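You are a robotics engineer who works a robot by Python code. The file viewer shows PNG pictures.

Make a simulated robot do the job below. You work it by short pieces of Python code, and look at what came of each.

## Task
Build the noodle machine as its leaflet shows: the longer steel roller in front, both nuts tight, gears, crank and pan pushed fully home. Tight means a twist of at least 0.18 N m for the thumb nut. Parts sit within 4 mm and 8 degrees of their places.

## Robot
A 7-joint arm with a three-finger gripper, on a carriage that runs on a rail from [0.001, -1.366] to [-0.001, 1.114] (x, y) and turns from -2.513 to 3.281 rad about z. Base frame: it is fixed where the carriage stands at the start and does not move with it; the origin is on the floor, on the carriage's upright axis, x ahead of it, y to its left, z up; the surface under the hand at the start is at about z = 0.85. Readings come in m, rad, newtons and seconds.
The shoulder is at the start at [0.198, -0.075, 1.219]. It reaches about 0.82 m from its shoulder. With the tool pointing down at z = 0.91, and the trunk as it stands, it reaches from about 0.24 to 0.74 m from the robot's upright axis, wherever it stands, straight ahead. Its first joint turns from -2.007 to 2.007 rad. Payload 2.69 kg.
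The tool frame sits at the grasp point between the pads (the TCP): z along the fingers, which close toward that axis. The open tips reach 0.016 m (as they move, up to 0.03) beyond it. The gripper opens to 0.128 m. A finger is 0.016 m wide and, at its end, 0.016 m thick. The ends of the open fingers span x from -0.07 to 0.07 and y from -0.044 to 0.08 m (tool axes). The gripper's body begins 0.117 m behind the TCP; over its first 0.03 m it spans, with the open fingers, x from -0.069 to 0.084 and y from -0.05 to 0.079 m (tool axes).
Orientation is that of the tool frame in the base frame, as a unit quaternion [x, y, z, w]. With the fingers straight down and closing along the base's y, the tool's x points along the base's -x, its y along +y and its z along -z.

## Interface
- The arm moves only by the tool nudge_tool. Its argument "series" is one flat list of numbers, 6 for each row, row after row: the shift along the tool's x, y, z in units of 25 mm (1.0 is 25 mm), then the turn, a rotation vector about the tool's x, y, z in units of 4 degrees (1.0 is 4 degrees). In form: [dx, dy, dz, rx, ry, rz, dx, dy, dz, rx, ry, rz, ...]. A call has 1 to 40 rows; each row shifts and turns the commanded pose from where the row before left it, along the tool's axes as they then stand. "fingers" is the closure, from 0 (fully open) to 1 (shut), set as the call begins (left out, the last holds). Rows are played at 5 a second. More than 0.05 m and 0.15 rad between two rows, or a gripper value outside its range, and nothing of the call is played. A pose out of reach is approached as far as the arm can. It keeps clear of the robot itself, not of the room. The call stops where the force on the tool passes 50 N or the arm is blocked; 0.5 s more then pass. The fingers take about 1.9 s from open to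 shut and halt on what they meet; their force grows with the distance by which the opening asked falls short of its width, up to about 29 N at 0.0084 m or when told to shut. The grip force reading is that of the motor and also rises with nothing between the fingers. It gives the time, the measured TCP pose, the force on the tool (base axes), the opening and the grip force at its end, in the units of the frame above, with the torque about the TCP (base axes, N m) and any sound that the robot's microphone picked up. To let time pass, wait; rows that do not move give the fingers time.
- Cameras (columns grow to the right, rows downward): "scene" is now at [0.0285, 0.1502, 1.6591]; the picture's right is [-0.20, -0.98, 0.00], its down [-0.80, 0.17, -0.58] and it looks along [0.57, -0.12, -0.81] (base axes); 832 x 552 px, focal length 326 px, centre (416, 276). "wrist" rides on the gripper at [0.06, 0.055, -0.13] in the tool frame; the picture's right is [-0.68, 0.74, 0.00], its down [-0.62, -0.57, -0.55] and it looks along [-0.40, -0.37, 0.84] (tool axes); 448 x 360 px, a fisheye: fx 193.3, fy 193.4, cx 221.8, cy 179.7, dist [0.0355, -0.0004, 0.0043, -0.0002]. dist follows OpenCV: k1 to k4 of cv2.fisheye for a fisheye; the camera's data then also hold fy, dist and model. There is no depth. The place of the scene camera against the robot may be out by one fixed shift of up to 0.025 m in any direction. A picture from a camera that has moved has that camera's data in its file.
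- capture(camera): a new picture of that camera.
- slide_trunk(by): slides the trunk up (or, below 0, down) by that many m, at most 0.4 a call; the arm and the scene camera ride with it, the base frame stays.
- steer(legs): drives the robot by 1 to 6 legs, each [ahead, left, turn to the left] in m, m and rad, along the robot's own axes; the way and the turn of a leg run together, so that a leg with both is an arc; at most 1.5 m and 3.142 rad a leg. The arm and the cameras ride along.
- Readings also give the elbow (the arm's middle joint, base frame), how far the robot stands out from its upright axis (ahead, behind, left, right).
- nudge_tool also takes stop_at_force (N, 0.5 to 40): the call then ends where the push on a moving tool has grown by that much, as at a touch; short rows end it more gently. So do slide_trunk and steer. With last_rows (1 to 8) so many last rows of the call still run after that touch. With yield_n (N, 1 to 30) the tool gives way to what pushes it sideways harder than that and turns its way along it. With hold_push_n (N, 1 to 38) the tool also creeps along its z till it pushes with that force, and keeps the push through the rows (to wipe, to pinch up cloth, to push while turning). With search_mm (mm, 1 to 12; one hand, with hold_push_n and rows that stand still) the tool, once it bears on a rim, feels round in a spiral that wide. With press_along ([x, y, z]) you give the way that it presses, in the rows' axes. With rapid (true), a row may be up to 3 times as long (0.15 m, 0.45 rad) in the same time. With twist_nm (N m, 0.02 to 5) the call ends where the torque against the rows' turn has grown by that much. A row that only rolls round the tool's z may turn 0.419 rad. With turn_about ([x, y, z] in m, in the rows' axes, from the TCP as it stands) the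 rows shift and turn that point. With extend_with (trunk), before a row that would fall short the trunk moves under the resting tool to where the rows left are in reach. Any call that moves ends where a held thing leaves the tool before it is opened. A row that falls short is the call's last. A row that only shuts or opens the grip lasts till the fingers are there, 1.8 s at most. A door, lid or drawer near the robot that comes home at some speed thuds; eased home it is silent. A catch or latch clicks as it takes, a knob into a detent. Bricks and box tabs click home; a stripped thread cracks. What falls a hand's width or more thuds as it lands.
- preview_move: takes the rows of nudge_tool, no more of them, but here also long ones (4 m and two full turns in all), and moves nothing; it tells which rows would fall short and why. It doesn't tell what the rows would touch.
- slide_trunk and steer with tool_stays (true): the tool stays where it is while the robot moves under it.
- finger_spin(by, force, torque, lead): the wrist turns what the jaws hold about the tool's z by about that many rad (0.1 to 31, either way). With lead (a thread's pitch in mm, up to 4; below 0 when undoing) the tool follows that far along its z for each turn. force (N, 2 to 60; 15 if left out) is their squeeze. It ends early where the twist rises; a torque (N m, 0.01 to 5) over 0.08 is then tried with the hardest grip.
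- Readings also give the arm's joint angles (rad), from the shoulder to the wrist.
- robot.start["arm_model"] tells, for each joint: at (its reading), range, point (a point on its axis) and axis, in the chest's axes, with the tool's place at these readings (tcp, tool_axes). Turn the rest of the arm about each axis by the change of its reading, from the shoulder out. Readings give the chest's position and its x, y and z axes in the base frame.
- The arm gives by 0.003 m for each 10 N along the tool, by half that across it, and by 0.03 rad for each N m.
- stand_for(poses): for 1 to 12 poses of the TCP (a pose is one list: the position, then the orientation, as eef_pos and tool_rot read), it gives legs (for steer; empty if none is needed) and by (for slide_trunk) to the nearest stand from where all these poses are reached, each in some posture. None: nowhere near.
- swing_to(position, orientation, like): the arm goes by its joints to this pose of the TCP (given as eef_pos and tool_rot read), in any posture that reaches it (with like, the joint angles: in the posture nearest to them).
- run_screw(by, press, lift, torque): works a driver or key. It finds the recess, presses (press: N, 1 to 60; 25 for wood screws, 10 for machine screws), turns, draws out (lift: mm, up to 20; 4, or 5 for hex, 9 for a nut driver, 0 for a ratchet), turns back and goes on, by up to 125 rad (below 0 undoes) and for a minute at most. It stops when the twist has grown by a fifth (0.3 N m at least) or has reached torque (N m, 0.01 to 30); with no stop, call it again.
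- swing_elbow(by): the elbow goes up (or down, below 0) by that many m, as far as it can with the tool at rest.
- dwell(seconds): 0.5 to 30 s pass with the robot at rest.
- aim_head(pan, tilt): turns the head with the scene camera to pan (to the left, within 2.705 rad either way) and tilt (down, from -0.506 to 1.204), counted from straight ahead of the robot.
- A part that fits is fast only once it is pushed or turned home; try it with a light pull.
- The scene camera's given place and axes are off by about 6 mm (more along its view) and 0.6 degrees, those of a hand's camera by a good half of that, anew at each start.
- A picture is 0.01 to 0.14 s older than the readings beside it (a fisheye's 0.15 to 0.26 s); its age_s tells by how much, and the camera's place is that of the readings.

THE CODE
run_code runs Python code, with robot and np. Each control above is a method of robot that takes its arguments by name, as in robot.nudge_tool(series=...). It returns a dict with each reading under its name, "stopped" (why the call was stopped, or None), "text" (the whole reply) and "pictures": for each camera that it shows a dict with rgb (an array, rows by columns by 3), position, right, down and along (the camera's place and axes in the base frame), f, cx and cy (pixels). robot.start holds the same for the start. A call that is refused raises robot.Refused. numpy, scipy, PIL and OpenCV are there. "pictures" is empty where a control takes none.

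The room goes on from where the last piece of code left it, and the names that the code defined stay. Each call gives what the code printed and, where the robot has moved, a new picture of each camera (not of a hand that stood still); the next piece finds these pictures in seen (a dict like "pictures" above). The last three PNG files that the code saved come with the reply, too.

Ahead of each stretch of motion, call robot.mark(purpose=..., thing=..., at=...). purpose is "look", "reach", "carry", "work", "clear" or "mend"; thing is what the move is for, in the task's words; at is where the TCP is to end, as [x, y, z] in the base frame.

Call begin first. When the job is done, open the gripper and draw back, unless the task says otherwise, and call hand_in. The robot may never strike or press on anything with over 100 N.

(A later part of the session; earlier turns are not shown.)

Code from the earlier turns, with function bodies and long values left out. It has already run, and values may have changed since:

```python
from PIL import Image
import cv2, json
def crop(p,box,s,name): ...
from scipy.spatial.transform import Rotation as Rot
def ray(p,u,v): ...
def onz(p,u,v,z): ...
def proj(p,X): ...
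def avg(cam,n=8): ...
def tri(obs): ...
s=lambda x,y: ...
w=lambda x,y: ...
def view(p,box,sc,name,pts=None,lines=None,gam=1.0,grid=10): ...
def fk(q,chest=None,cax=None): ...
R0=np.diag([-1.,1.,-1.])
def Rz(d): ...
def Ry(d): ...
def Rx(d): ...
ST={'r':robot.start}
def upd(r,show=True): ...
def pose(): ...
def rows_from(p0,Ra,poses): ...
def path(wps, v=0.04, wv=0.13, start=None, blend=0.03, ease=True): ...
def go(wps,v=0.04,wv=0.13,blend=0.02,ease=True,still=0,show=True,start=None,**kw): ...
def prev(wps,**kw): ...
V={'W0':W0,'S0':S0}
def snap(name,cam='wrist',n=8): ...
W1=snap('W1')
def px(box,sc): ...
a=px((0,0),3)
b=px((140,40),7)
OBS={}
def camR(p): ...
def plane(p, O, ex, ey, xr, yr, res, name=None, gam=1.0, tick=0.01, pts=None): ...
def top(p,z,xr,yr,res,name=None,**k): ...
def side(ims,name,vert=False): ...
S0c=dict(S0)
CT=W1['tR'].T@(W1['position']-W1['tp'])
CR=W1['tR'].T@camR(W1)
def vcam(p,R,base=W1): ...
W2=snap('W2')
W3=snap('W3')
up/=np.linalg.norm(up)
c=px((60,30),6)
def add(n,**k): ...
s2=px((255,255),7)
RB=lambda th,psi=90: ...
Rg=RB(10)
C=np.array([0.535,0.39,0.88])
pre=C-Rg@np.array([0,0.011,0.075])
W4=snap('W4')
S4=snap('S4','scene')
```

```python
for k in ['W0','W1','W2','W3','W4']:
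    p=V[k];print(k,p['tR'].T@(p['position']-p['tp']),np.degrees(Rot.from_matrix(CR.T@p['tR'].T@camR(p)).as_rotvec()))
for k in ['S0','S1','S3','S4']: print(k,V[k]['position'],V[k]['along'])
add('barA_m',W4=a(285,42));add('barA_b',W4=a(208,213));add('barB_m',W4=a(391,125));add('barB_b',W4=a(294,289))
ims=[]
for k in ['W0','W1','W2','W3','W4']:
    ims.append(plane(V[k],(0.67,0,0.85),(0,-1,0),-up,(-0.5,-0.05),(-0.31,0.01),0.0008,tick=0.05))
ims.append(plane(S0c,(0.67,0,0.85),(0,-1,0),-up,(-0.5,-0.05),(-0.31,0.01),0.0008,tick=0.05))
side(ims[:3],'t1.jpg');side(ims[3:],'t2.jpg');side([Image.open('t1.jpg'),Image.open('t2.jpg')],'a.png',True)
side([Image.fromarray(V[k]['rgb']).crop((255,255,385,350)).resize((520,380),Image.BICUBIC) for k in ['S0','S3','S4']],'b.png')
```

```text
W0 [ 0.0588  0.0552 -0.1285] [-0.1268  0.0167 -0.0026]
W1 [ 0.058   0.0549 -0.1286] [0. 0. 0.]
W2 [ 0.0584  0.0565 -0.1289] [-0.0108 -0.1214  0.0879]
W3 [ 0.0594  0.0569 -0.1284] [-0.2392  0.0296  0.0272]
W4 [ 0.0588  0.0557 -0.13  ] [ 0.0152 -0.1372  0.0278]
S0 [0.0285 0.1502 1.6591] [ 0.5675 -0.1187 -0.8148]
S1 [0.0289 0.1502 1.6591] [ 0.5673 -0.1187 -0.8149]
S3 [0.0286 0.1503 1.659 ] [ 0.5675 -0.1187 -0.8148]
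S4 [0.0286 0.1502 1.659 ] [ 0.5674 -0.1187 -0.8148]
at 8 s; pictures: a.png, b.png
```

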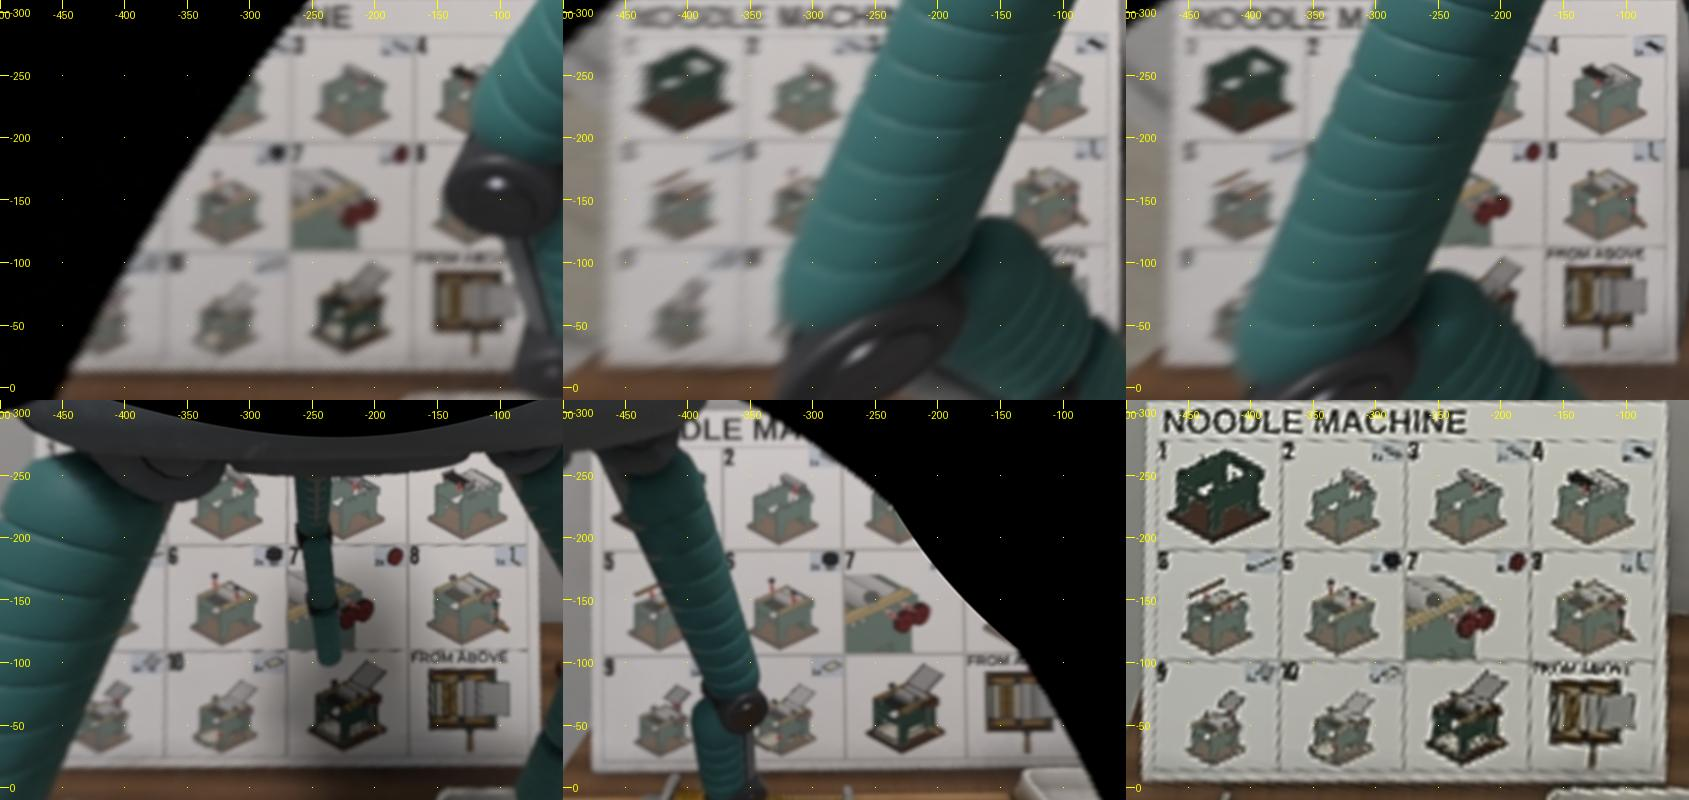

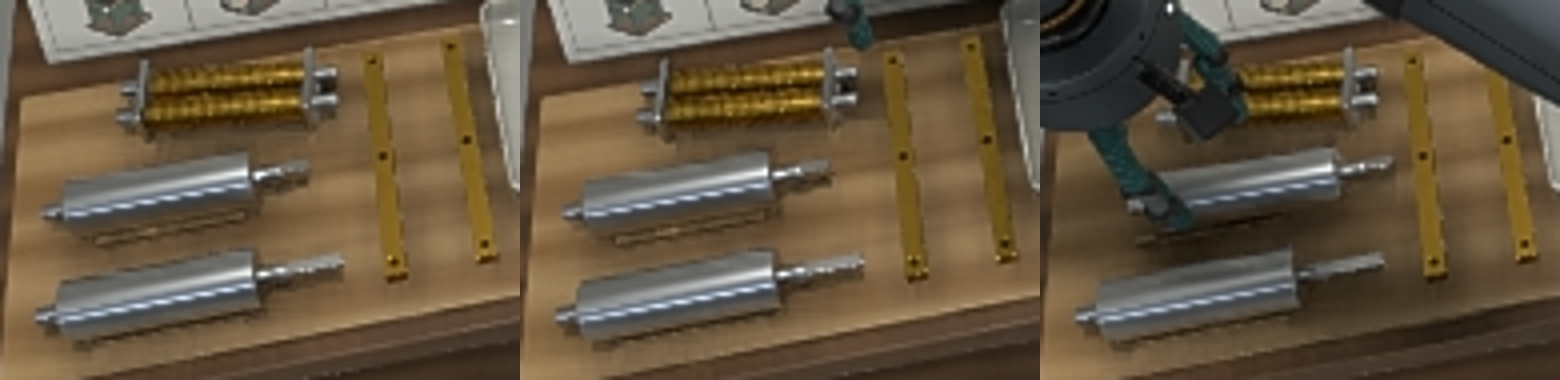

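```python
from scipy.optimize import least_squares
from scipy import ndimage as ndi
LOG=[(V[k]['tp'],V[k]['tR'],V[k]['position'],camR(V[k])) for k in ['W0','W1','W2','W3','W4']]
def orth(M): u,_,vt=np.linalg.svd(M); return u@vt
def refit():
    global CT,CR
    CR=orth(np.mean([R.T@M for p,R,c,M in LOG],0))
    CT=np.mean([(orth(M)@CR.T).T@(c-p) for p,R,c,M in LOG],0)
refit();print(CT)
O=np.array((0.67,0,0.85));ex=np.array((0,-1.,0));ey=-up
def patch(p,cx_,cy_,h,res=0.0005):
    xs=np.arange(-h,h+1e-9,res)
    G=O+(cx_+xs)[None,:,None]*ex+(cy_+xs)[:,None,None]*ey
    uv=proj(p,G).astype(np.float32)
    return cv2.remap(p['rgb'].astype(np.float32).mean(2),uv[...,0],uv[...,1],cv2.INTER_CUBIC)
cells={1:(-.425,-.233),2:(-.325,-.228),3:(-.225,-.228),4:(-.125,-.230),5:(-.425,-.143),6:(-.325,-.143),7:(-.225,-.14),8:(-.125,-.143),9:(-.425,-.052),10:(-.325,-.052),11:(-.225,-.058),12:(-.125,-.058)}
vis={'W0':[6,7,10,11],'W1':[1,5,9],'W2':[1,4,8,12],'W3':[6,8,10,11,12],'W4':[2,7,10,11]}
for k,l in vis.items():
    for i in l:
        cx_,cy_=cells[i];T=cv2.GaussianBlur(patch(S0c,cx_,cy_,0.036),(0,0),2);I=patch(V[k],cx_,cy_,0.054)
        m=cv2.matchTemplate(I,T,cv2.TM_CCOEFF_NORMED);_,mx,_,(ix,iy)=cv2.minMaxLoc(m)
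        dx=.5*(m[iy,ix-1]-m[iy,ix+1])/(m[iy,ix-1]-2*m[iy,ix]+m[iy,ix+1]);dy=.5*(m[iy-1,ix]-m[iy+1,ix])/(m[iy-1,ix]-2*m[iy,ix]+m[iy+1,ix])
        ox=(ix+dx)*.0005-.018;oy=(iy+dy)*.0005-.018
        if mx>.8: add('L%d'%i,**{k:tuple(proj(V[k],O+(cx_+ox)*ex+(cy_+oy)*ey)),'S0':tuple(proj(S0c,O+cx_*ex+cy_*ey))})
        else: print('skip',k,i,mx)
CAL=np.zeros(15)
def cor(p,cal=None):
    cal=CAL if cal is None else cal
    c=dict(p);M=orth(camR(p))
    if p.get('model')=='fisheye':
        c['position']=p['position']+M@cal[0:3];M=M@Rot.from_rotvec(cal[3:6]).as_matrix()
        c['f']=p['f']*(1+cal[12]);c['fy']=p['fy']*(1+cal[12]);c['cx']=p['cx']+cal[13];c['cy']=p['cy']+cal[14]
    else:
        c['position']=p['position']+cal[6:9];M=M@Rot.from_rotvec(cal[9:12]).as_matrix();c['cx']=p['cx']-.5;c['cy']=p['cy']-.5
    c['right'],c['down'],c['along']=M.T;return c
PRI=np.array([.003]*3+[.006]*3+[.02]*3+[.01]*3+[.002,.5,.5])
PTS={}
def BA(extra=None,show=True):
    global CAL
    names=[n for n in OBS if len(OBS[n])>1]
    X0=np.array([tri([(cor(V[k]),uv) for k,uv in OBS[n].items()])[0] for n in names])
    keys=sorted({k for n in names for k in OBS[n]})
    idx={k:[i for i,n in enumerate(names) if k in OBS[n]] for k in keys};uv={k:np.array([OBS[names[i]][k] for i in idx[k]]) for k in keys}
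    def res(x):
        X=x[15:].reshape(-1,3)
        r=[((proj(cor(V[k],x[:15]),X[idx[k]])-uv[k])/.35).ravel() for k in keys]+[x[:15]/PRI]
        if extra: r.append(extra(x[:15]))
        return np.concatenate(r)
    o=least_squares(res,np.r_[CAL,X0.ravel()],loss='soft_l1',f_scale=1.5,x_scale=np.r_[PRI,np.ones(X0.size)*.002]);CAL=o.x[:15]
    sd=np.sqrt(np.diag(np.linalg.inv(o.jac.T@o.jac)));X=o.x[15:].reshape(-1,3)
    print('wrist t',CAL[:3]*1e3,sd[:3]*1e3,'r',np.degrees(CAL[3:6]),np.degrees(sd[3:6]),'\nscene t',CAL[6:9]*1e3,sd[6:9]*1e3,np.degrees(CAL[9:12]),'intr',CAL[12:])
    for i,n in enumerate(names):
        PTS[n]=X[i]
        if show: print(n,X[i],np.round(sd[15+3*i:18+3*i]*1e3,1),{k:round(float(np.linalg.norm(proj(cor(V[k]),X[i])-OBS[n][k])),1) for k in OBS[n]})
BA()
```

```text
[ 0.0587  0.0558 -0.1289]
Traceback (most recent call last):
  File "code12", line 23, in <module>
    dx=.5*(m[iy,ix-1]-m[iy,ix+1])/(m[iy,ix-1]-2*m[iy,ix]+m[iy,ix+1]);dy=.5*(m[iy-1,ix]-m[iy+1,ix])/(m[iy-1,ix]-2*m[iy,ix]+m[iy+1,ix])
                      ~^^^^^^^^^
IndexError: index 73 is out of bounds for axis 1 with size 73
at 8 s; pictures: none, as the robot has not moved
```

```python
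def leafmatch(k,l,c=lambda p:p):
    for i in l:
        cx_,cy_=cells[i];T=cv2.GaussianBlur(patch(S0c,cx_,cy_,0.036),(0,0),2);I=patch(V[k],cx_,cy_,0.054)
        m=cv2.matchTemplate(I,T,cv2.TM_CCOEFF_NORMED);_,mx,_,(ix,iy)=cv2.minMaxLoc(m)
        if mx<.8 or not(0<ix<72 and 0<iy<72): print('skip',k,i,mx,ix,iy);continue
        dx=.5*(m[iy,ix-1]-m[iy,ix+1])/(m[iy,ix-1]-2*m[iy,ix]+m[iy,ix+1]);dy=.5*(m[iy-1,ix]-m[iy+1,ix])/(m[iy-1,ix]-2*m[iy,ix]+m[iy+1,ix])
        ox=(ix+dx)*.0005-.018;oy=(iy+dy)*.0005-.018
        add('L%d'%i,**{k:tuple(proj(V[k],O+(cx_+ox)*ex+(cy_+oy)*ey)),'S0':tuple(proj(S0c,O+cx_*ex+cy_*ey))})
for k,l in vis.items(): leafmatch(k,l)
CAL=np.zeros(15)
def cor(p,cal=None):
    cal=CAL if cal is None else cal
    c=dict(p);M=orth(camR(p))
    if p.get('model')=='fisheye':
        c['position']=p['position']+M@cal[0:3];M=M@Rot.from_rotvec(cal[3:6]).as_matrix()
        c['f']=p['f']*(1+cal[12]);c['fy']=p['fy']*(1+cal[12]);c['cx']=p['cx']+cal[13];c['cy']=p['cy']+cal[14]
    else:
        c['position']=p['position']+cal[6:9];M=M@Rot.from_rotvec(cal[9:12]).as_matrix();c['cx']=p['cx']-.5;c['cy']=p['cy']-.5
    c['right'],c['down'],c['along']=M.T;return c
PRI=np.array([.003]*3+[.006]*3+[.02]*3+[.01]*3+[.002,.5,.5])
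PTS={}
def BA(extra=None,show=True):
    global CAL
    names=[n for n in OBS if len(OBS[n])>1]
    X0=np.array([tri([(cor(V[k]),uv) for k,uv in OBS[n].items()])[0] for n in names])
    keys=sorted({k for n in names for k in OBS[n]})
    idx={k:[i for i,n in enumerate(names) if k in OBS[n]] for k in keys};uv={k:np.array([OBS[names[i]][k] for i in idx[k]]) for k in keys}
    def res(x):
        X=x[15:].reshape(-1,3)
        r=[((proj(cor(V[k],x[:15]),X[idx[k]])-uv[k])/.35).ravel() for k in keys]+[x[:15]/PRI]
        if extra: r.append(extra(x[:15]))
        return np.concatenate(r)
    o=least_squares(res,np.r_[CAL,X0.ravel()],loss='soft_l1',f_scale=1.5,x_scale=np.r_[PRI,np.ones(X0.size)*.002]);CAL=o.x[:15]
    sd=np.sqrt(np.diag(np.linalg.inv(o.jac.T@o.jac)));X=o.x[15:].reshape(-1,3)
    print('wrist t',CAL[:3]*1e3,sd[:3]*1e3,'r',np.degrees(CAL[3:6]),np.degrees(sd[3:6]),'\nscene t',CAL[6:9]*1e3,sd[6:9]*1e3,np.degrees(CAL[9:12]),'intr',CAL[12:],'cost',o.cost)
    for i,n in enumerate(names):
        PTS[n]=X[i]
        if show: print(n,X[i],np.round(sd[15+3*i:18+3*i]*1e3,1),{k:round(float(np.linalg.norm(proj(cor(V[k]),X[i])-OBS[n][k])),1) for k in OBS[n]})
BA()
```

```text
skip W1 1 0.7822501063346863 72 26
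skip W1 5 0.8501092195510864 72 20
skip W1 9 0.8757237195968628 72 15
skip W2 1 0.8476396799087524 72 26
skip W4 10 0.3779354691505432 48 20
wrist t [1.828  0.6103 3.4211] [0.7497 1.2959 2.4767] r [ 0.1066  0.26   -0.0049] [0.1551 0.1653 0.0791] 
scene t [ -8.9043   4.0282 -15.6486] [3.6587 4.6691 4.0629] [ 0.0934 -0.7498 -0.0987] intr [ 0.0017 -0.6252 -0.5037] cost 56.0962159238478
gear1 [ 0.5152 -0.0202  0.8606] [0.7 0.7 2.7] {'W0': 0.4, 'W1': 0.1, 'S0': 0.2, 'W3': 0.8, 'W2': 0.6}
gear2 [ 0.485  -0.1457  0.8604] [0.8 0.9 2.8] {'W0': 0.1, 'W1': 0.4, 'S0': 0.2, 'W2': 0.5}
crankhole [ 0.4914 -0.212   0.864 ] [0.9 1.  2.9] {'W0': 0.5, 'W1': 0.9, 'S0': 0.2, 'W2': 0.3}
cranktop [ 0.5064 -0.2969  0.9178] [1.  1.5 3.4] {'W0': 1.1, 'W1': 0.5, 'S0': 0.6}
screwFL [ 0.579  -0.0076  0.8651] [0.6 0.7 2.8] {'W0': 0.1, 'W1': 0.3, 'S0': 0.4, 'W2': 0.6, 'W3': 0.2}
screwFR [ 0.5806 -0.1855  0.8656] [0.9 1.  3.1] {'W0': 0.2, 'W1': 0.7, 'S0': 0.2, 'W2': 0.4}
studR [ 0.6798 -0.1672  1.0282] [0.9 0.9 3. ] {'W0': 0.3, 'W1': 0.4, 'S0': 0.3, 'W2': 0.5}
studL [ 0.6785 -0.0265  1.0286] [0.8 0.7 2.8] {'W0': 0.7, 'W1': 0.5, 'S0': 0.4, 'W2': 0.3, 'W3': 0.2}
backR [ 0.7904 -0.1717  0.996 ] [1.7 1.1 3.4] {'W0': 0.1, 'W1': 0.4, 'S0': 0.9, 'W2': 0.1}
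backL [ 0.7855 -0.0187  1.0004] [1.6 0.8 3.4] {'W0': 0.3, 'W1': 0.3, 'S0': 0.2, 'W2': 0.2}
pinR [ 0.5938 -0.1674  1.0107] [0.8 0.9 2.9] {'W0': 0.5, 'W1': 0.8, 'S0': 0.1, 'W2': 0.5}
screwBL [ 0.7777 -0.0058  0.8653] [3.  1.  5.3] {'W2': 0.1, 'S0': 0.2}
pinL [ 0.5923 -0.0274  1.0143] [0.7 0.7 3. ] {'W2': 0.3, 'W1': 0.5}
pinBL [ 0.7616 -0.0257  1.0116] [1.5 0.8 3.3] {'W2': 0.1, 'W1': 0.1}
s3Lin [ 0.6319 -0.0343  1.0032] [0.8 0.7 3.1] {'W1': 0.5, 'W2': 0.3}
s4Lin [ 0.6557 -0.0341  1.0043] [0.8 0.7 3.1] {'W1': 0.3, 'W2': 0.2}
s3Rin [ 0.6327 -0.1588  1.0047] [0.9 0.9 3. ] {'W1': 0.7, 'W2': 0.5}
s4Rin [ 0.6571 -0.1587  1.0044] [0.8 0.9 3.1] {'W1': 0.4, 'W2': 0.3}
barA_m [0.5424 0.1856 0.8688] [0.6 0.7 2.6] {'W2': 0.5, 'W3': 0.1, 'S0': 0.4, 'W4': 0.5}
barA_f [0.4567 0.1833 0.8677] [0.7 0.7 2.7] {'W2': 0.4, 'W3': 0.3, 'S0': 0.2}
barA_b [0.6273 0.1876 0.8682] [0.9 0.8 2.7] {'W3': 0.2, 'S0': 0.2, 'W4': 0.3}
barB_m [0.54   0.2452 0.8691] [0.6 0.7 2.6] {'W2': 0.3, 'W3': 0.3, 'S0': 0.1, 'W4': 0.1}
barB_f [0.4551 0.2447 0.8676] [0.6 0.8 2.7] {'W2': 0.1, 'W3': 0.1, 'S0': 0.2}
barB_b [0.625  0.2458 0.8685] [0.9 0.7 2.7] {'W2': 0.7, 'W3': 0.7, 'S0': 0.1, 'W4': 0.2}
L6 [0.7541 0.3271 0.971 ] [2.2 1.5 3.5] {'W0': 0.5, 'S0': 0.2, 'W3': 0.3}
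L7 [0.7547 0.2269 0.9658] [1.4 0.9 2.9] {'W0': 0.5, 'S0': 0.4, 'W4': 0.2}
L10 [0.7089 0.3262 0.8927] [2.  1.7 3.8] {'W0': 0.2, 'S0': 0.1, 'W3': 0.1}
L11 [0.7122 0.2248 0.8977] [1.1 0.7 2.8] {'W0': 0.2, 'S0': 0.1, 'W3': 0.0, 'W4': 0.2}
L4 [0.7972 0.1248 1.0458] [2.1 1.2 3.3] {'W2': 0.0, 'S0': 0.0}
L8 [0.7545 0.1247 0.9709] [1.  0.8 3. ] {'W2': 0.3, 'S0': 0.1, 'W3': 0.3}
L12 [0.7121 0.1241 0.8972] [1.  0.8 3.1] {'W2': 0.4, 'S0': 0.2, 'W3': 0.2}
L2 [0.7985 0.3282 1.0423] [2.4 1.  3. ] {'W4': 0.0, 'S0': 0.1}
at 8 s; pictures: none, as the robot has not moved
```

```python
def toolpose(p):
    R=orth(camR(p))@CR.T; return p['position']-R@CT,R
def tcam(p,cal=None):
    c=cor(p,cal);t,R=toolpose(p);c['position']=R.T@(c['position']-t)
    for k in('right','down','along'): c[k]=R.T@c[k]
    return c
FD=[np.array([np.cos(t),np.sin(t),0]) for t in np.radians([90,210,330])]
def circ(c,n,r,N=24):
    n=np.array(n,float);n/=np.linalg.norm(n);u=np.cross(n,[1,0,0] if abs(n[0])<.9 else [0,1,0]);u/=np.linalg.norm(u);v=np.cross(n,u)
    t=np.linspace(0,2*np.pi,N+1)[:,None];return np.array(c)+r*(np.cos(t)*u+np.sin(t)*v)
def capsule(cam,A,B,r):
    A=np.array(A);B=np.array(B);d=(B-A)/np.linalg.norm(B-A);n=np.cross(d,A-cam['position']);n/=np.linalg.norm(n)
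    return [[A+r*n,B+r*n],[A-r*n,B-r*n],circ(B,B-cam['position'],r)]
def fing(cam,wd,tip):
    L=[]
    for d in FD: L+=capsule(cam,d*(wd/2+.008)+[0,0,tip-.03],d*(wd/2+.008)+[0,0,tip-.008],.008)
    return L
c_=tcam(W2);view(c_,(100,85,330,265),6,'a.png',lines=fing(c_,.1283,.016),gam=.7)
c_=tcam(W4);view(c_,(130,100,300,235),8,'b.png',lines=fing(c_,.0739,.027),gam=.7)
```

```text
at 8 s; pictures: a.png, b.png
```

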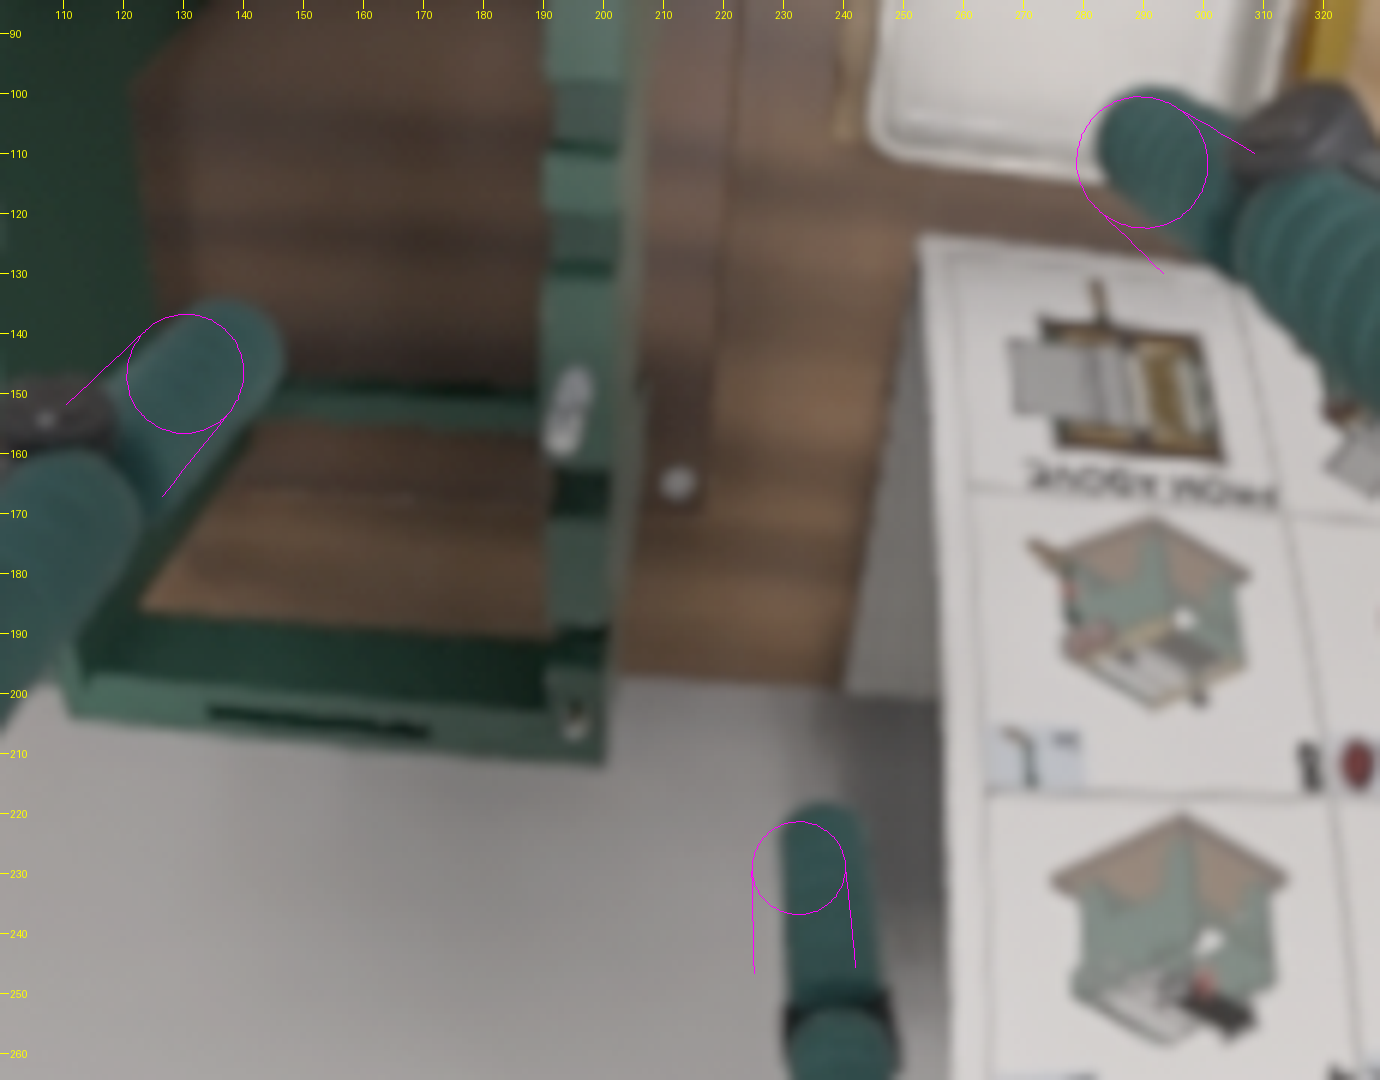

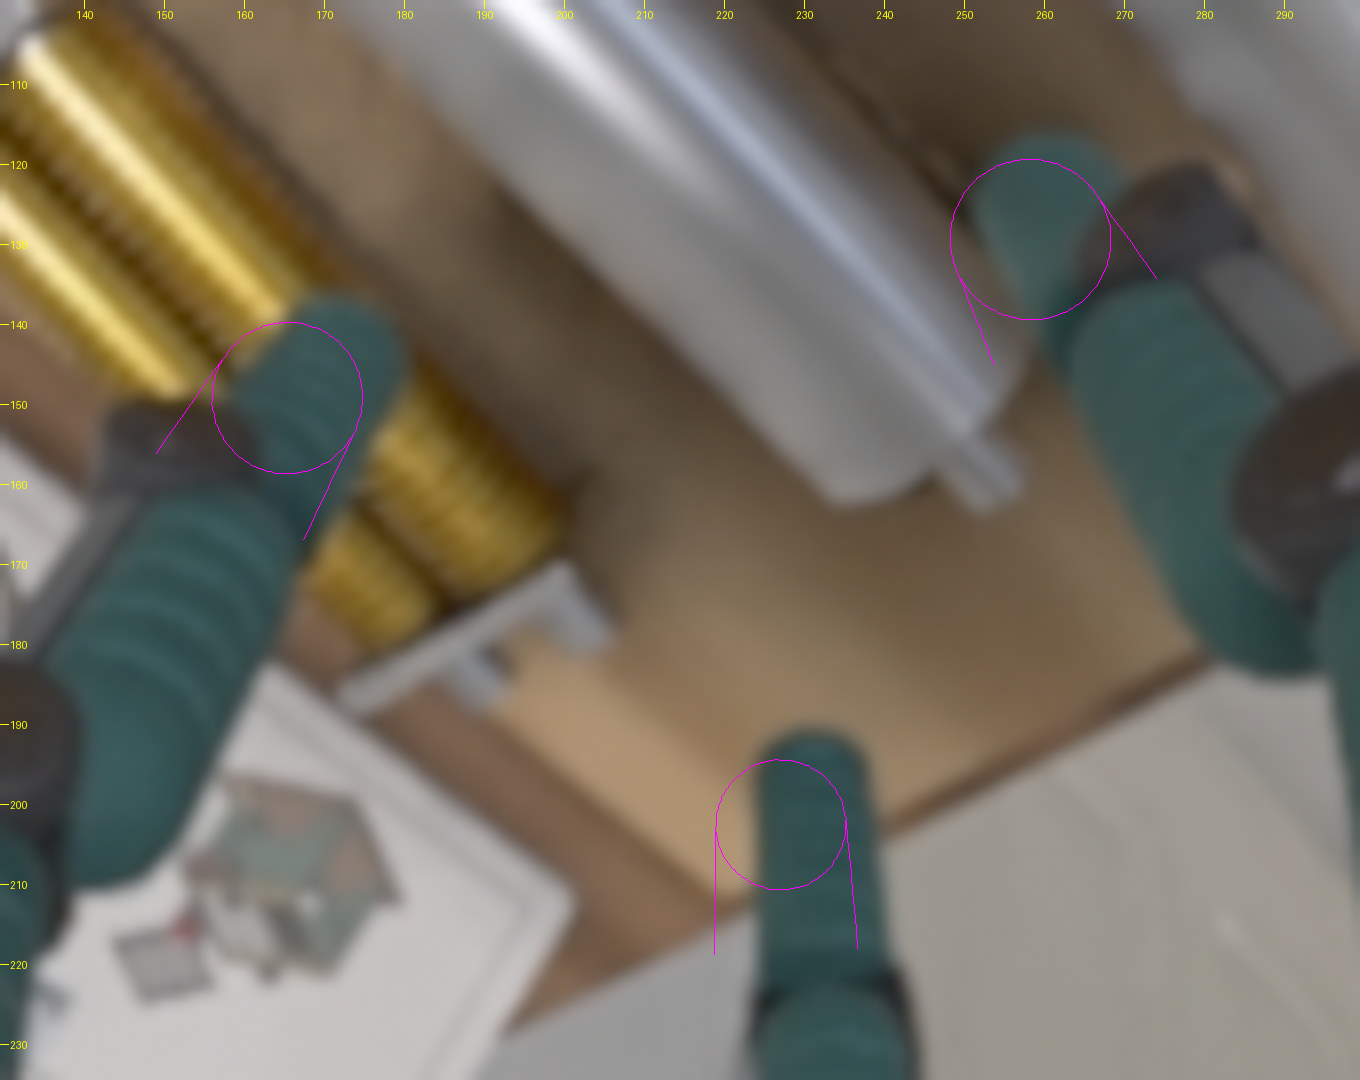

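```python
Q={'W0':([0.501, -0.316, 0.094, 1.613, -0.527, 1.724, -0.714],[0.0004, -0.0008, 1.2384]),'W1':([0.379, -0.269, 0.756, 0.942, -0.538, 1.74, -1.431],[0.0007, -0.0008, 1.2384]),'W2':([0.319, -0.428, 0.75, 1.199, -0.403, 1.405, -1.112],[0.0006, -0.0008, 1.2384]),'W3':([0.141, -0.642, 0.942, 1.25, -0.295, 1.117, -0.677],[0.0004, -0.0008, 1.2383]),'W4':([-0.094, -0.859, 1.019, 1.278, -0.445, 0.876, -0.7],[0.0005, -0.0008, 1.2383])}
for k,(q,ch) in Q.items():
    pts,R=fk(q,ch);p=V[k]
    print(k,R.T@(p['position']-pts[-1]),np.degrees(Rot.from_matrix(CR.T@R.T@camR(p)).as_rotvec()),(p['tp']-pts[-1])*1e3)
print(CR)
print(robot.capture(camera='wrist').keys())
print(ST['r']['text'])
```

```text
W0 [ 0.0601  0.0554 -0.1286] [-0.0933 -0.073   0.0758] [-1.4614 -0.1306  0.1904]
W1 [ 0.0575  0.056  -0.1291] [-0.0158  0.0491  0.1267] [-0.2087  1.1881  0.69  ]
W2 [ 0.0584  0.0561 -0.1284] [ 0.0578 -0.0592 -0.011 ] [ 0.2799 -0.2311 -0.5276]
W3 [ 0.0588  0.0573 -0.1284] [ 0.0298  0.1053 -0.1887] [-0.3599  0.7825 -0.2718]
W4 [ 0.0574  0.0566 -0.1281] [-0.0403  0.0091 -0.0303] [-0.5675  1.7984 -1.8709]
[[-0.6767 -0.6156 -0.4039]
 [ 0.7363 -0.5653 -0.3719]
 [ 0.0007 -0.549   0.8358]]
dict_keys(['stopped', 'text', 'taken', 'pictures'])
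time: 7.9
eef_pos: [0.533, 0.391, 0.9531]
tool_rot: [0.706, -0.703, 0.063, -0.064]
ft_force: [-1.1, 0.1, -0.1]
torque: [0.02, 0.02, -0.02]
gripper_width: 0.0739
finger_force: 0.0
joint angles: [-0.094, -0.859, 1.019, 1.278, -0.445, 0.876, -0.7]
elbow: [0.3667, 0.2294, 1.3591]
joints allow a turn about the tool's z of: [3.84, -2.269]
trunk travel left (down, up): [-0.856, 0.134]
robot x, y, heading: [0.0006, 0.0013, 0.003]
stands out: [0.571, 0.218, 1.324, 1.576]
chest position: [0.0005, -0.0008, 1.2383]
chest axes: [[1.0, 0.0, -0.0001], [0.0, 1.0, 0.0], [0.0001, 0.0, 1.0]]
head pan, tilt: [-0.206, 0.953]
at 8 s; pictures: none, as the robot has not moved
```

```python
def lin(p):
    if 'lin' not in p: p['lin']=(p['rgb']/255.).astype(np.float32)
    return p['lin']
def edge(p,uv,n,rng=3.,along=1.0):
    # subpixel edge along normal n at uv; returns offset, strength
    t=np.arange(-rng-1,rng+1.01,.25);tt=np.array([-n[1],n[0]])
    G=uv[None,None]+t[None,:,None]*n+np.array([-along,0,along])[:,None,None]*tt
    pr=np.stack([ndi.map_coordinates(lin(p)[...,c],[G[...,1],G[...,0]],order=1,mode='nearest').mean(0) for c in range(3)],-1)
    g=np.linalg.norm(ndi.gaussian_filter1d(pr,2.5,axis=0,order=1),axis=1)*4
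    i=4+np.argmax(g[4:-4])
    if g[i]<g[i-1] or g[i]<g[i+1]: return 0.,0.
    return t[i]+.25*.5*(g[i-1]-g[i+1])/(g[i-1]-2*g[i]+g[i+1]-1e-12),g[i]
def fsil(cam,d,rho,tip,r,re):
    # support points of the silhouette of a round-edged cylinder
    B=d*rho+[0,0,tip-re];vw=B-cam['position'];vw/=np.linalg.norm(vw);z=np.array([0,0,1.]);n=np.cross(z,vw);n/=np.linalg.norm(n);m=np.cross(vw,n)
    P=[];N=[]
    for an in np.radians(np.arange(0,181,15)):
        e=np.cos(an)*n+np.sin(an)*m;h=e*[1,1,0];h/=np.linalg.norm(h);P.append(B+(r-re)*h+re*e);N.append(e)
    for dz in(.010,.013,.016):
        for sg in(1,-1): P.append(d*rho+[0,0,tip-dz]+sg*r*n);N.append(sg*n)
    P=np.array(P);N=np.array(N);uv=proj(cam,P);nn=proj(cam,P+N*1e-4)-uv
    return uv,nn/np.linalg.norm(nn,axis=1)[:,None]
cal0=np.zeros(15);cal0[0]=-0.0003
FK_=['W0','W1','W2','W3','W4']
def fmodel(x,k):
    cal=np.zeros(15);cal[:6]=x[:6];cam=tcam(V[k],cal);wd=.0739 if k=='W4' else .1283
    o=[fsil(cam,d,wd/2+x[6],x[8] if k=='W4' else x[7],x[9],x[10]) for d in FD]
    return np.concatenate([a_[0] for a_ in o]),np.concatenate([a_[1] for a_ in o])
x=np.r_[cal0[:6],.008,.016,.027,.0075,.003];x0=x.copy();pr=np.r_[PRI[:6],.0005,.001,.003,.001,.003]
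for it in range(4):
    M={}
    for k in FK_:
        uv,nn=fmodel(x,k);e=np.array([edge(V[k],u,n_,3 if it<2 else 1.5) for u,n_ in zip(uv,nn)]);M[k]=(uv+nn*e[:,:1],nn,e[:,1]>.03)
    def res(x): return np.concatenate([(((fmodel(x,k)[0]-M[k][0])*M[k][1]).sum(1)*M[k][2])/(.5 if k=='W4' else 1.) for k in FK_]+[(x-x0)/pr])
    o=least_squares(res,x,loss='soft_l1',f_scale=.7,x_scale=pr);x=o.x
sd=np.sqrt(np.diag(np.linalg.inv(o.jac.T@o.jac)))
print(x[:3]*1e3,np.degrees(x[3:6]),x[6:]*1e3,'\n',sd[:3]*1e3,np.degrees(sd[3:6]),sd[6:]*1e3,np.median(np.abs(o.fun)))
view(W2,(100,85,330,265),6,'a.png',pts=fmodel(x,'W2')[0],gam=.7)
view(W4,(130,100,300,235),8,'b.png',pts=fmodel(x,'W4')[0],gam=.7)
XF=x.copy()
```

```text
[-0.2788  2.6988  1.6219] [ 0.1475 -0.144   0.2916] [ 8.4815 15.8226 28.8427  7.7905  3.6866] 
 [1.0055 1.2723 1.596 ] [0.2316 0.3224 0.13  ] [0.3096 1.0006 1.0922 0.0917 1.9358] 0.2109829911861643
at 8 s; pictures: a.png, b.png
```

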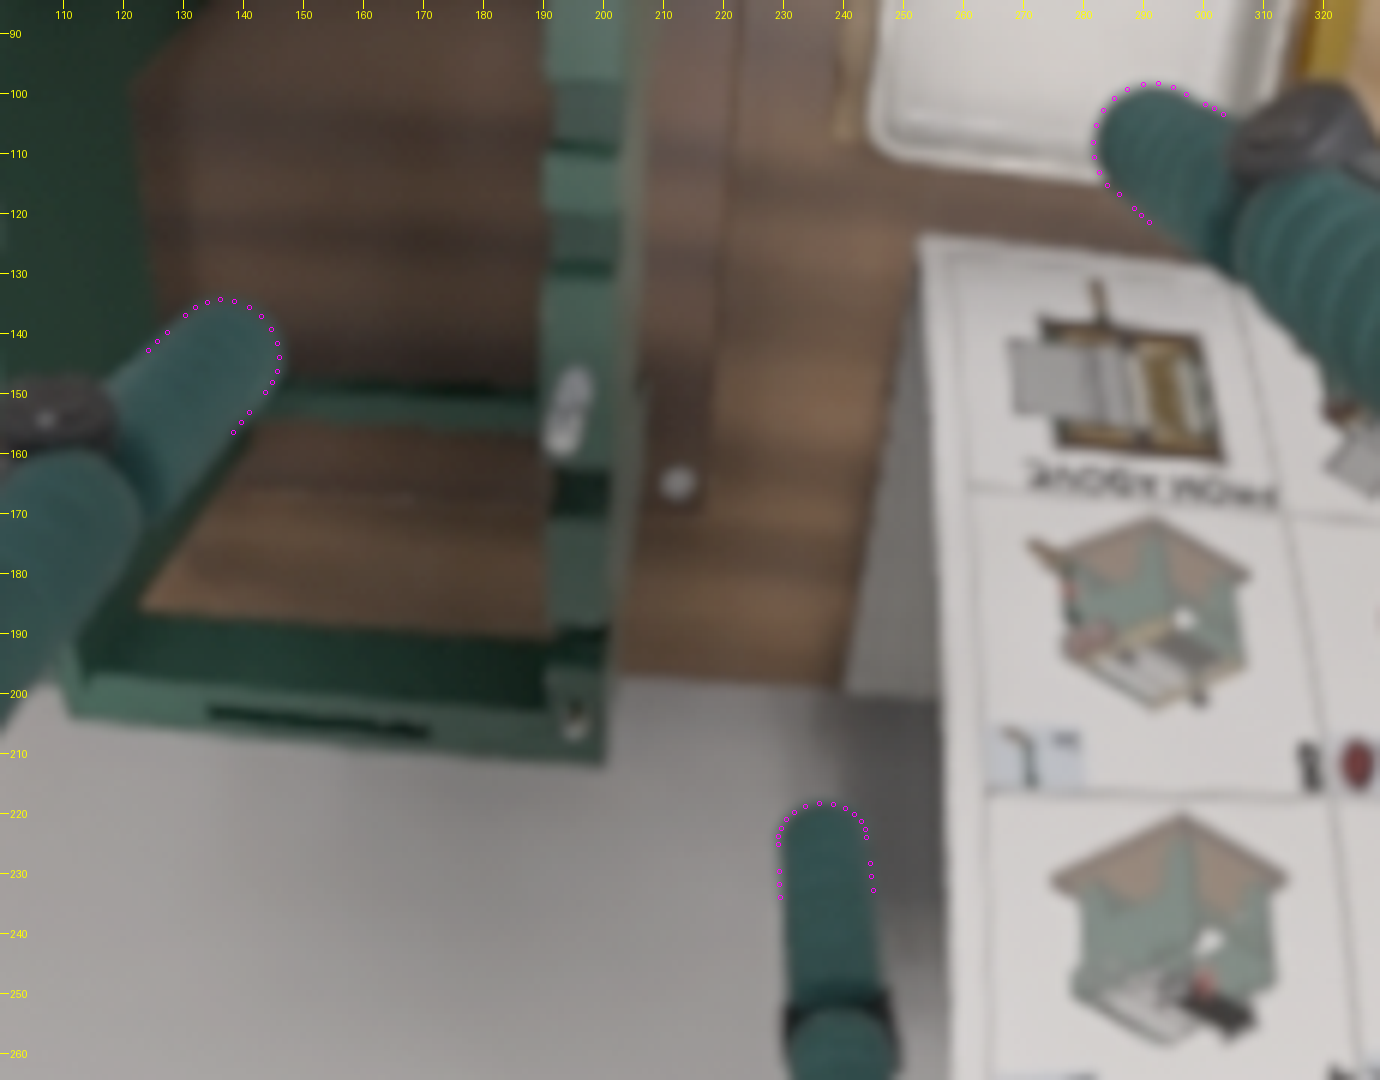

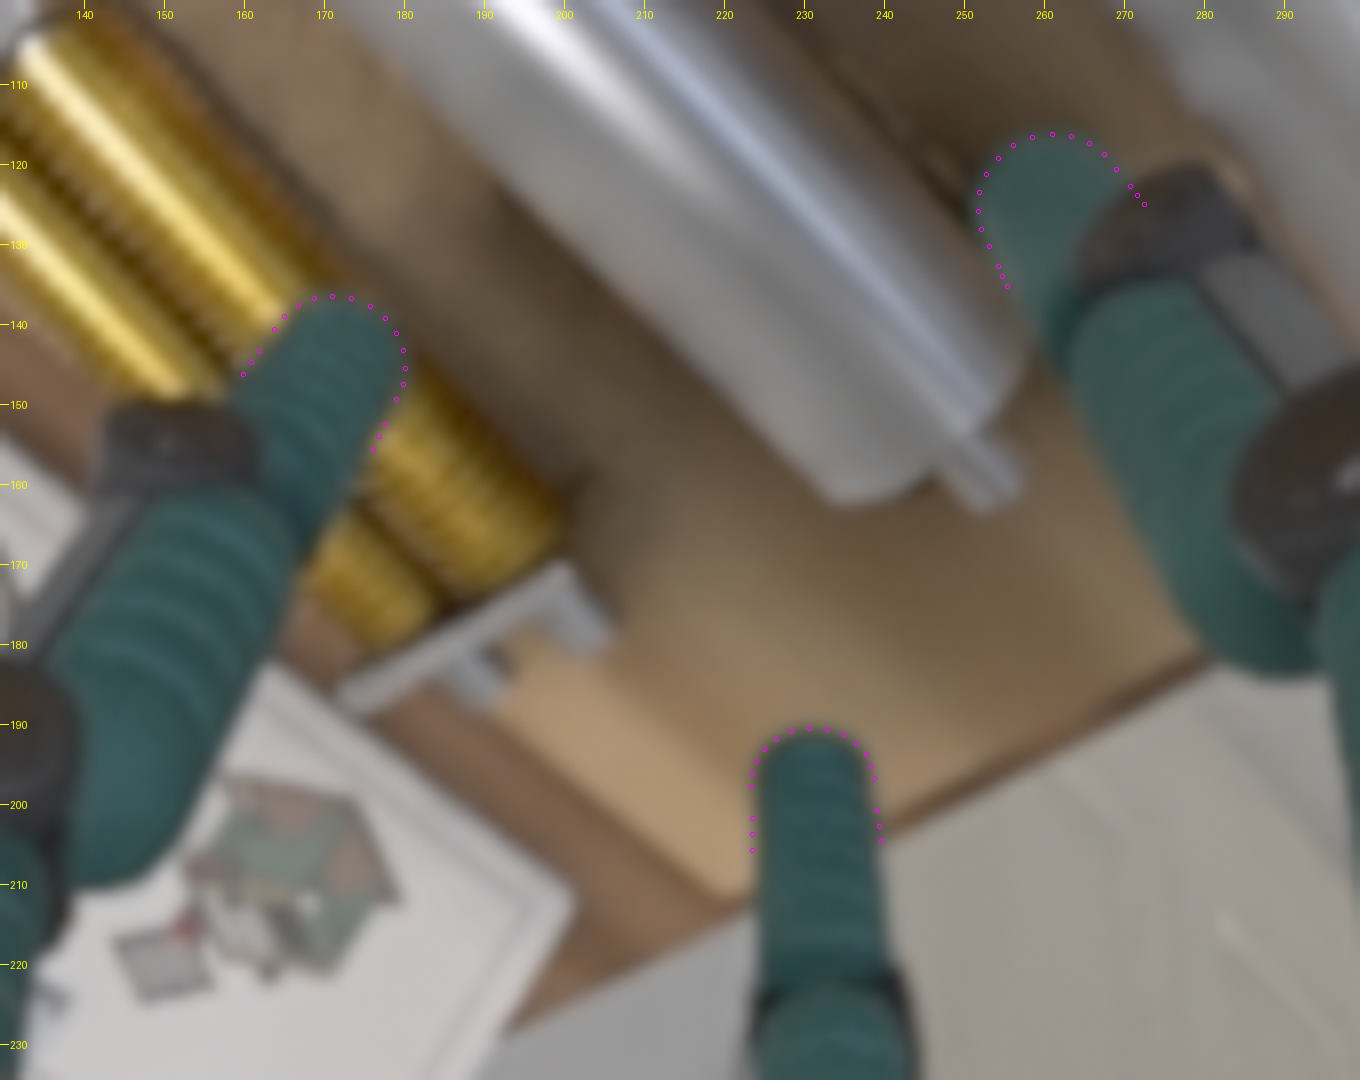

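```python
FC=np.linalg.inv(o.jac.T@o.jac)[:6,:6]+np.diag([.0004**2]*3+[.0006**2]*3);FL=np.linalg.cholesky(np.linalg.inv(FC)).T
PRI=np.array([.01]*3+[.02]*3+[.02]*3+[.01]*3+[.001,.3,.3])
def cor(p,cal=None,dv=None):
    cal=CAL if cal is None else cal
    c=dict(p);M=orth(camR(p))
    if p.get('model')=='fisheye':
        dv=p.get('dv',np.zeros(6)) if dv is None else dv
        c['position']=p['position']+M@cal[0:3]+dv[:3];M=Rot.from_rotvec(dv[3:]).as_matrix()@M@Rot.from_rotvec(cal[3:6]).as_matrix()
        c['f']=p['f']*(1+cal[12]);c['fy']=p['fy']*(1+cal[12]);c['cx']=p['cx']+cal[13];c['cy']=p['cy']+cal[14]
    else:
        c['position']=p['position']+cal[6:9];M=M@Rot.from_rotvec(cal[9:12]).as_matrix();c['cx']=p['cx']-.5;c['cy']=p['cy']-.5
    c['right'],c['down'],c['along']=M.T;return c
def tcam(p,cal=None):
    c=cor(p,cal,np.zeros(6));t,R=toolpose(p);c['position']=R.T@(c['position']-t)
    for k in('right','down','along'): c[k]=R.T@c[k]
    return c
def BA(sv=(.0005,.001),show=True):
    global CAL
    names=[n for n in OBS if len(OBS[n])>1]
    X0=np.array([tri([(cor(V[k]),uv) for k,uv in OBS[n].items()])[0] for n in names])
    keys=sorted({k for n in names for k in OBS[n]});nk=len(keys);SV=np.tile(np.repeat(sv,3),nk);m=15+6*nk
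    idx={k:[i for i,n in enumerate(names) if k in OBS[n]] for k in keys};uv={k:np.array([OBS[names[i]][k] for i in idx[k]]) for k in keys}
    def res(x):
        X=x[m:].reshape(-1,3);D=x[15:m].reshape(-1,6)
        return np.concatenate([((proj(cor(V[k],x[:15],D[j]),X[idx[k]])-uv[k])/.3).ravel() for j,k in enumerate(keys)]+[x[:15]/PRI,x[15:m]/SV,FL@(x[:6]-XF[:6])])
    o=least_squares(res,np.r_[CAL,np.zeros(6*nk),X0.ravel()],loss='soft_l1',f_scale=2,x_scale=np.r_[PRI,SV,np.ones(X0.size)*.002]);CAL=o.x[:15]
    sd=np.sqrt(np.diag(np.linalg.inv(o.jac.T@o.jac)));X=o.x[m:].reshape(-1,3)
    print('wrist t',CAL[:3]*1e3,sd[:3]*1e3,'r',np.degrees(CAL[3:6]),np.degrees(sd[3:6]),'\nscene t',CAL[6:9]*1e3,np.degrees(CAL[9:12]),'intr',CAL[12:],'cost',o.cost,'dof',len(o.fun)-len(o.x))
    for j,k in enumerate(keys):
        if k[0]=='W':
            V[k]['dv']=o.x[15+6*j:21+6*j]
            if show: print(k,V[k]['dv'][:3]*1e3,np.degrees(V[k]['dv'][3:]))
    for i,n in enumerate(names):
        PTS[n]=X[i]
        if show: print(n,X[i],np.round(sd[m+3*i:m+3+3*i]*1e3,1),{k:round(float(np.linalg.norm(proj(cor(V[k]),X[i])-OBS[n][k])),1) for k in OBS[n]})
BA((.00005,.0001),False);BA((.001,.002),False);BA()
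```

```text
wrist t [0.4131 1.5912 2.9283] [0.468  0.8296 1.2881] r [ 0.0676 -0.0408  0.1156] [0.1033 0.1466 0.0614] 
scene t [ -8.959    4.5256 -15.0684] [ 0.1311 -0.6707  0.0278] intr [ 0.0007 -1.6083 -0.1943] cost 87.47004853926731 dof 118
wrist t [-0.627   2.714   1.5287] [0.5876 1.105  1.5323] r [0.1371 0.0137 0.3569] [0.1491 0.1405 0.0805] 
scene t [ -7.9808   5.1728 -12.3184] [ 0.068  -0.4733  0.1478] intr [ 0.     -0.1932 -0.1818] cost 38.190206890173236 dof 118
wrist t [-0.5751  2.4776  1.6547] [0.5323 1.028  1.4513] r [0.0868 0.046  0.3471] [0.1252 0.1171 0.0703] 
scene t [ -8.8086   4.8573 -12.7749] [ 0.1069 -0.537   0.193 ] intr [ 0.0001 -0.4005 -0.2147] cost 48.28313473390048 dof 118
W0 [ 0.7451  0.0856 -0.4047] [-0.0333 -0.068   0.0677]
W1 [-1.1867 -0.3422  0.5483] [ 0.0058  0.0763 -0.0902]
W2 [ 0.0996 -0.1491 -0.2461] [ 0.021  -0.0116  0.0495]
W3 [ 0.1974  0.1849 -0.0058] [-0.0302  0.0173 -0.0076]
W4 [-0.1211  0.2053  0.1483] [ 0.0126 -0.0085 -0.008 ]
gear1 [ 0.5145 -0.0226  0.8637] [0.8 0.7 2. ] {'W0': 0.4, 'W1': 0.2, 'S0': 0.2, 'W3': 0.4, 'W2': 0.1}
gear2 [ 0.4835 -0.148   0.8632] [0.9 0.8 2.3] {'W0': 0.2, 'W1': 0.2, 'S0': 0.2, 'W2': 0.1}
crankhole [ 0.4896 -0.2144  0.8664] [1.  1.  2.4] {'W0': 0.5, 'W1': 0.3, 'S0': 0.2, 'W2': 0.1}
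cranktop [ 0.5032 -0.2987  0.9223] [1.1 1.3 2.6] {'W0': 0.9, 'W1': 0.4, 'S0': 0.4}
screwFL [ 0.5783 -0.0104  0.8681] [0.9 0.7 2. ] {'W0': 0.1, 'W1': 0.3, 'S0': 0.4, 'W2': 0.1, 'W3': 0.1}
screwFR [ 0.5791 -0.1886  0.8679] [1.  1.  2.4] {'W0': 0.2, 'W1': 0.2, 'S0': 0.2, 'W2': 0.2}
studR [ 0.679  -0.1712  1.0299] [1.  0.9 2.1] {'W0': 0.2, 'W1': 0.1, 'S0': 0.4, 'W2': 0.2}
studL [ 0.6779 -0.0299  1.0315] [0.9 0.7 1.8] {'W0': 0.6, 'W1': 0.4, 'S0': 0.5, 'W2': 0.8, 'W3': 0.5}
backR [ 0.7902 -0.1766  0.9974] [1.8 1.1 2.4] {'W0': 0.2, 'W1': 0.1, 'S0': 0.8, 'W2': 0.1}
backL [ 0.7861 -0.0229  1.0022] [1.7 0.8 2.3] {'W0': 0.4, 'W1': 0.1, 'S0': 0.1, 'W2': 0.2}
pinR [ 0.5927 -0.1706  1.0127] [0.8 0.8 2. ] {'W0': 0.5, 'W1': 0.3, 'S0': 0.2, 'W2': 0.2}
screwBL [ 0.7784 -0.0099  0.867 ] [2.7 1.  4.3] {'W2': 0.1, 'S0': 0.1}
pinL [ 0.5924 -0.0301  1.0167] [0.7 0.6 2.2] {'W2': 0.0, 'W1': 0.0}
pinBL [ 0.7621 -0.0297  1.0134] [1.6 0.8 2.4] {'W2': 0.1, 'W1': 0.1}
s3Lin [ 0.632  -0.0374  1.0054] [0.8 0.6 2.3] {'W1': 0.1, 'W2': 0.1}
s4Lin [ 0.6558 -0.0374  1.0065] [0.9 0.7 2.3] {'W1': 0.0, 'W2': 0.0}
s3Rin [ 0.6319 -0.1625  1.0063] [0.9 0.9 2.2] {'W1': 0.2, 'W2': 0.2}
s4Rin [ 0.6563 -0.1625  1.006 ] [1.  0.9 2.3] {'W1': 0.0, 'W2': 0.0}
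barA_m [0.5431 0.1831 0.871 ] [0.8 0.7 1.9] {'W2': 0.1, 'W3': 0.3, 'S0': 0.3, 'W4': 0.4}
barA_f [0.4574 0.1814 0.8704] [0.8 0.7 2.1] {'W2': 0.2, 'W3': 0.2, 'S0': 0.2}
barA_b [0.628  0.1844 0.8706] [1.  0.7 2. ] {'W3': 0.1, 'S0': 0.2, 'W4': 0.2}
barB_m [0.5411 0.2429 0.8712] [0.7 0.7 1.9] {'W2': 0.0, 'W3': 0.1, 'S0': 0.1, 'W4': 0.1}
barB_f [0.4563 0.2428 0.8703] [0.8 0.8 2.1] {'W2': 0.2, 'W3': 0.2, 'S0': 0.1}
barB_b [0.6265 0.2429 0.8707] [0.9 0.7 1.9] {'W2': 0.4, 'W3': 0.4, 'S0': 0.1, 'W4': 0.2}
L6 [0.7558 0.3232 0.9734] [1.9 1.3 2.2] {'W0': 0.4, 'S0': 0.1, 'W3': 0.2}
L7 [0.7555 0.2231 0.9688] [1.3 0.9 1.9] {'W0': 0.4, 'S0': 0.4, 'W4': 0.1}
L10 [0.7104 0.3225 0.8953] [1.9 1.5 2.8] {'W0': 0.2, 'S0': 0.1, 'W3': 0.1}
L11 [0.7131 0.2211 0.9004] [1.2 0.8 1.9] {'W0': 0.2, 'S0': 0.1, 'W3': 0.1, 'W4': 0.0}
L4 [0.7984 0.1206 1.0483] [2.  1.1 2.2] {'W2': 0.0, 'S0': 0.1}
L8 [0.7553 0.1206 0.9733] [1.1 0.8 1.8] {'W2': 0.0, 'S0': 0.1, 'W3': 0.1}
L12 [0.7127 0.1203 0.8996] [1.1 0.8 2. ] {'W2': 0.1, 'S0': 0.2, 'W3': 0.0}
L2 [0.7994 0.324  1.0456] [2.2 1.  1.9] {'W4': 0.1, 'S0': 0.1}
at 8 s; pictures: none, as the robot has not moved
```

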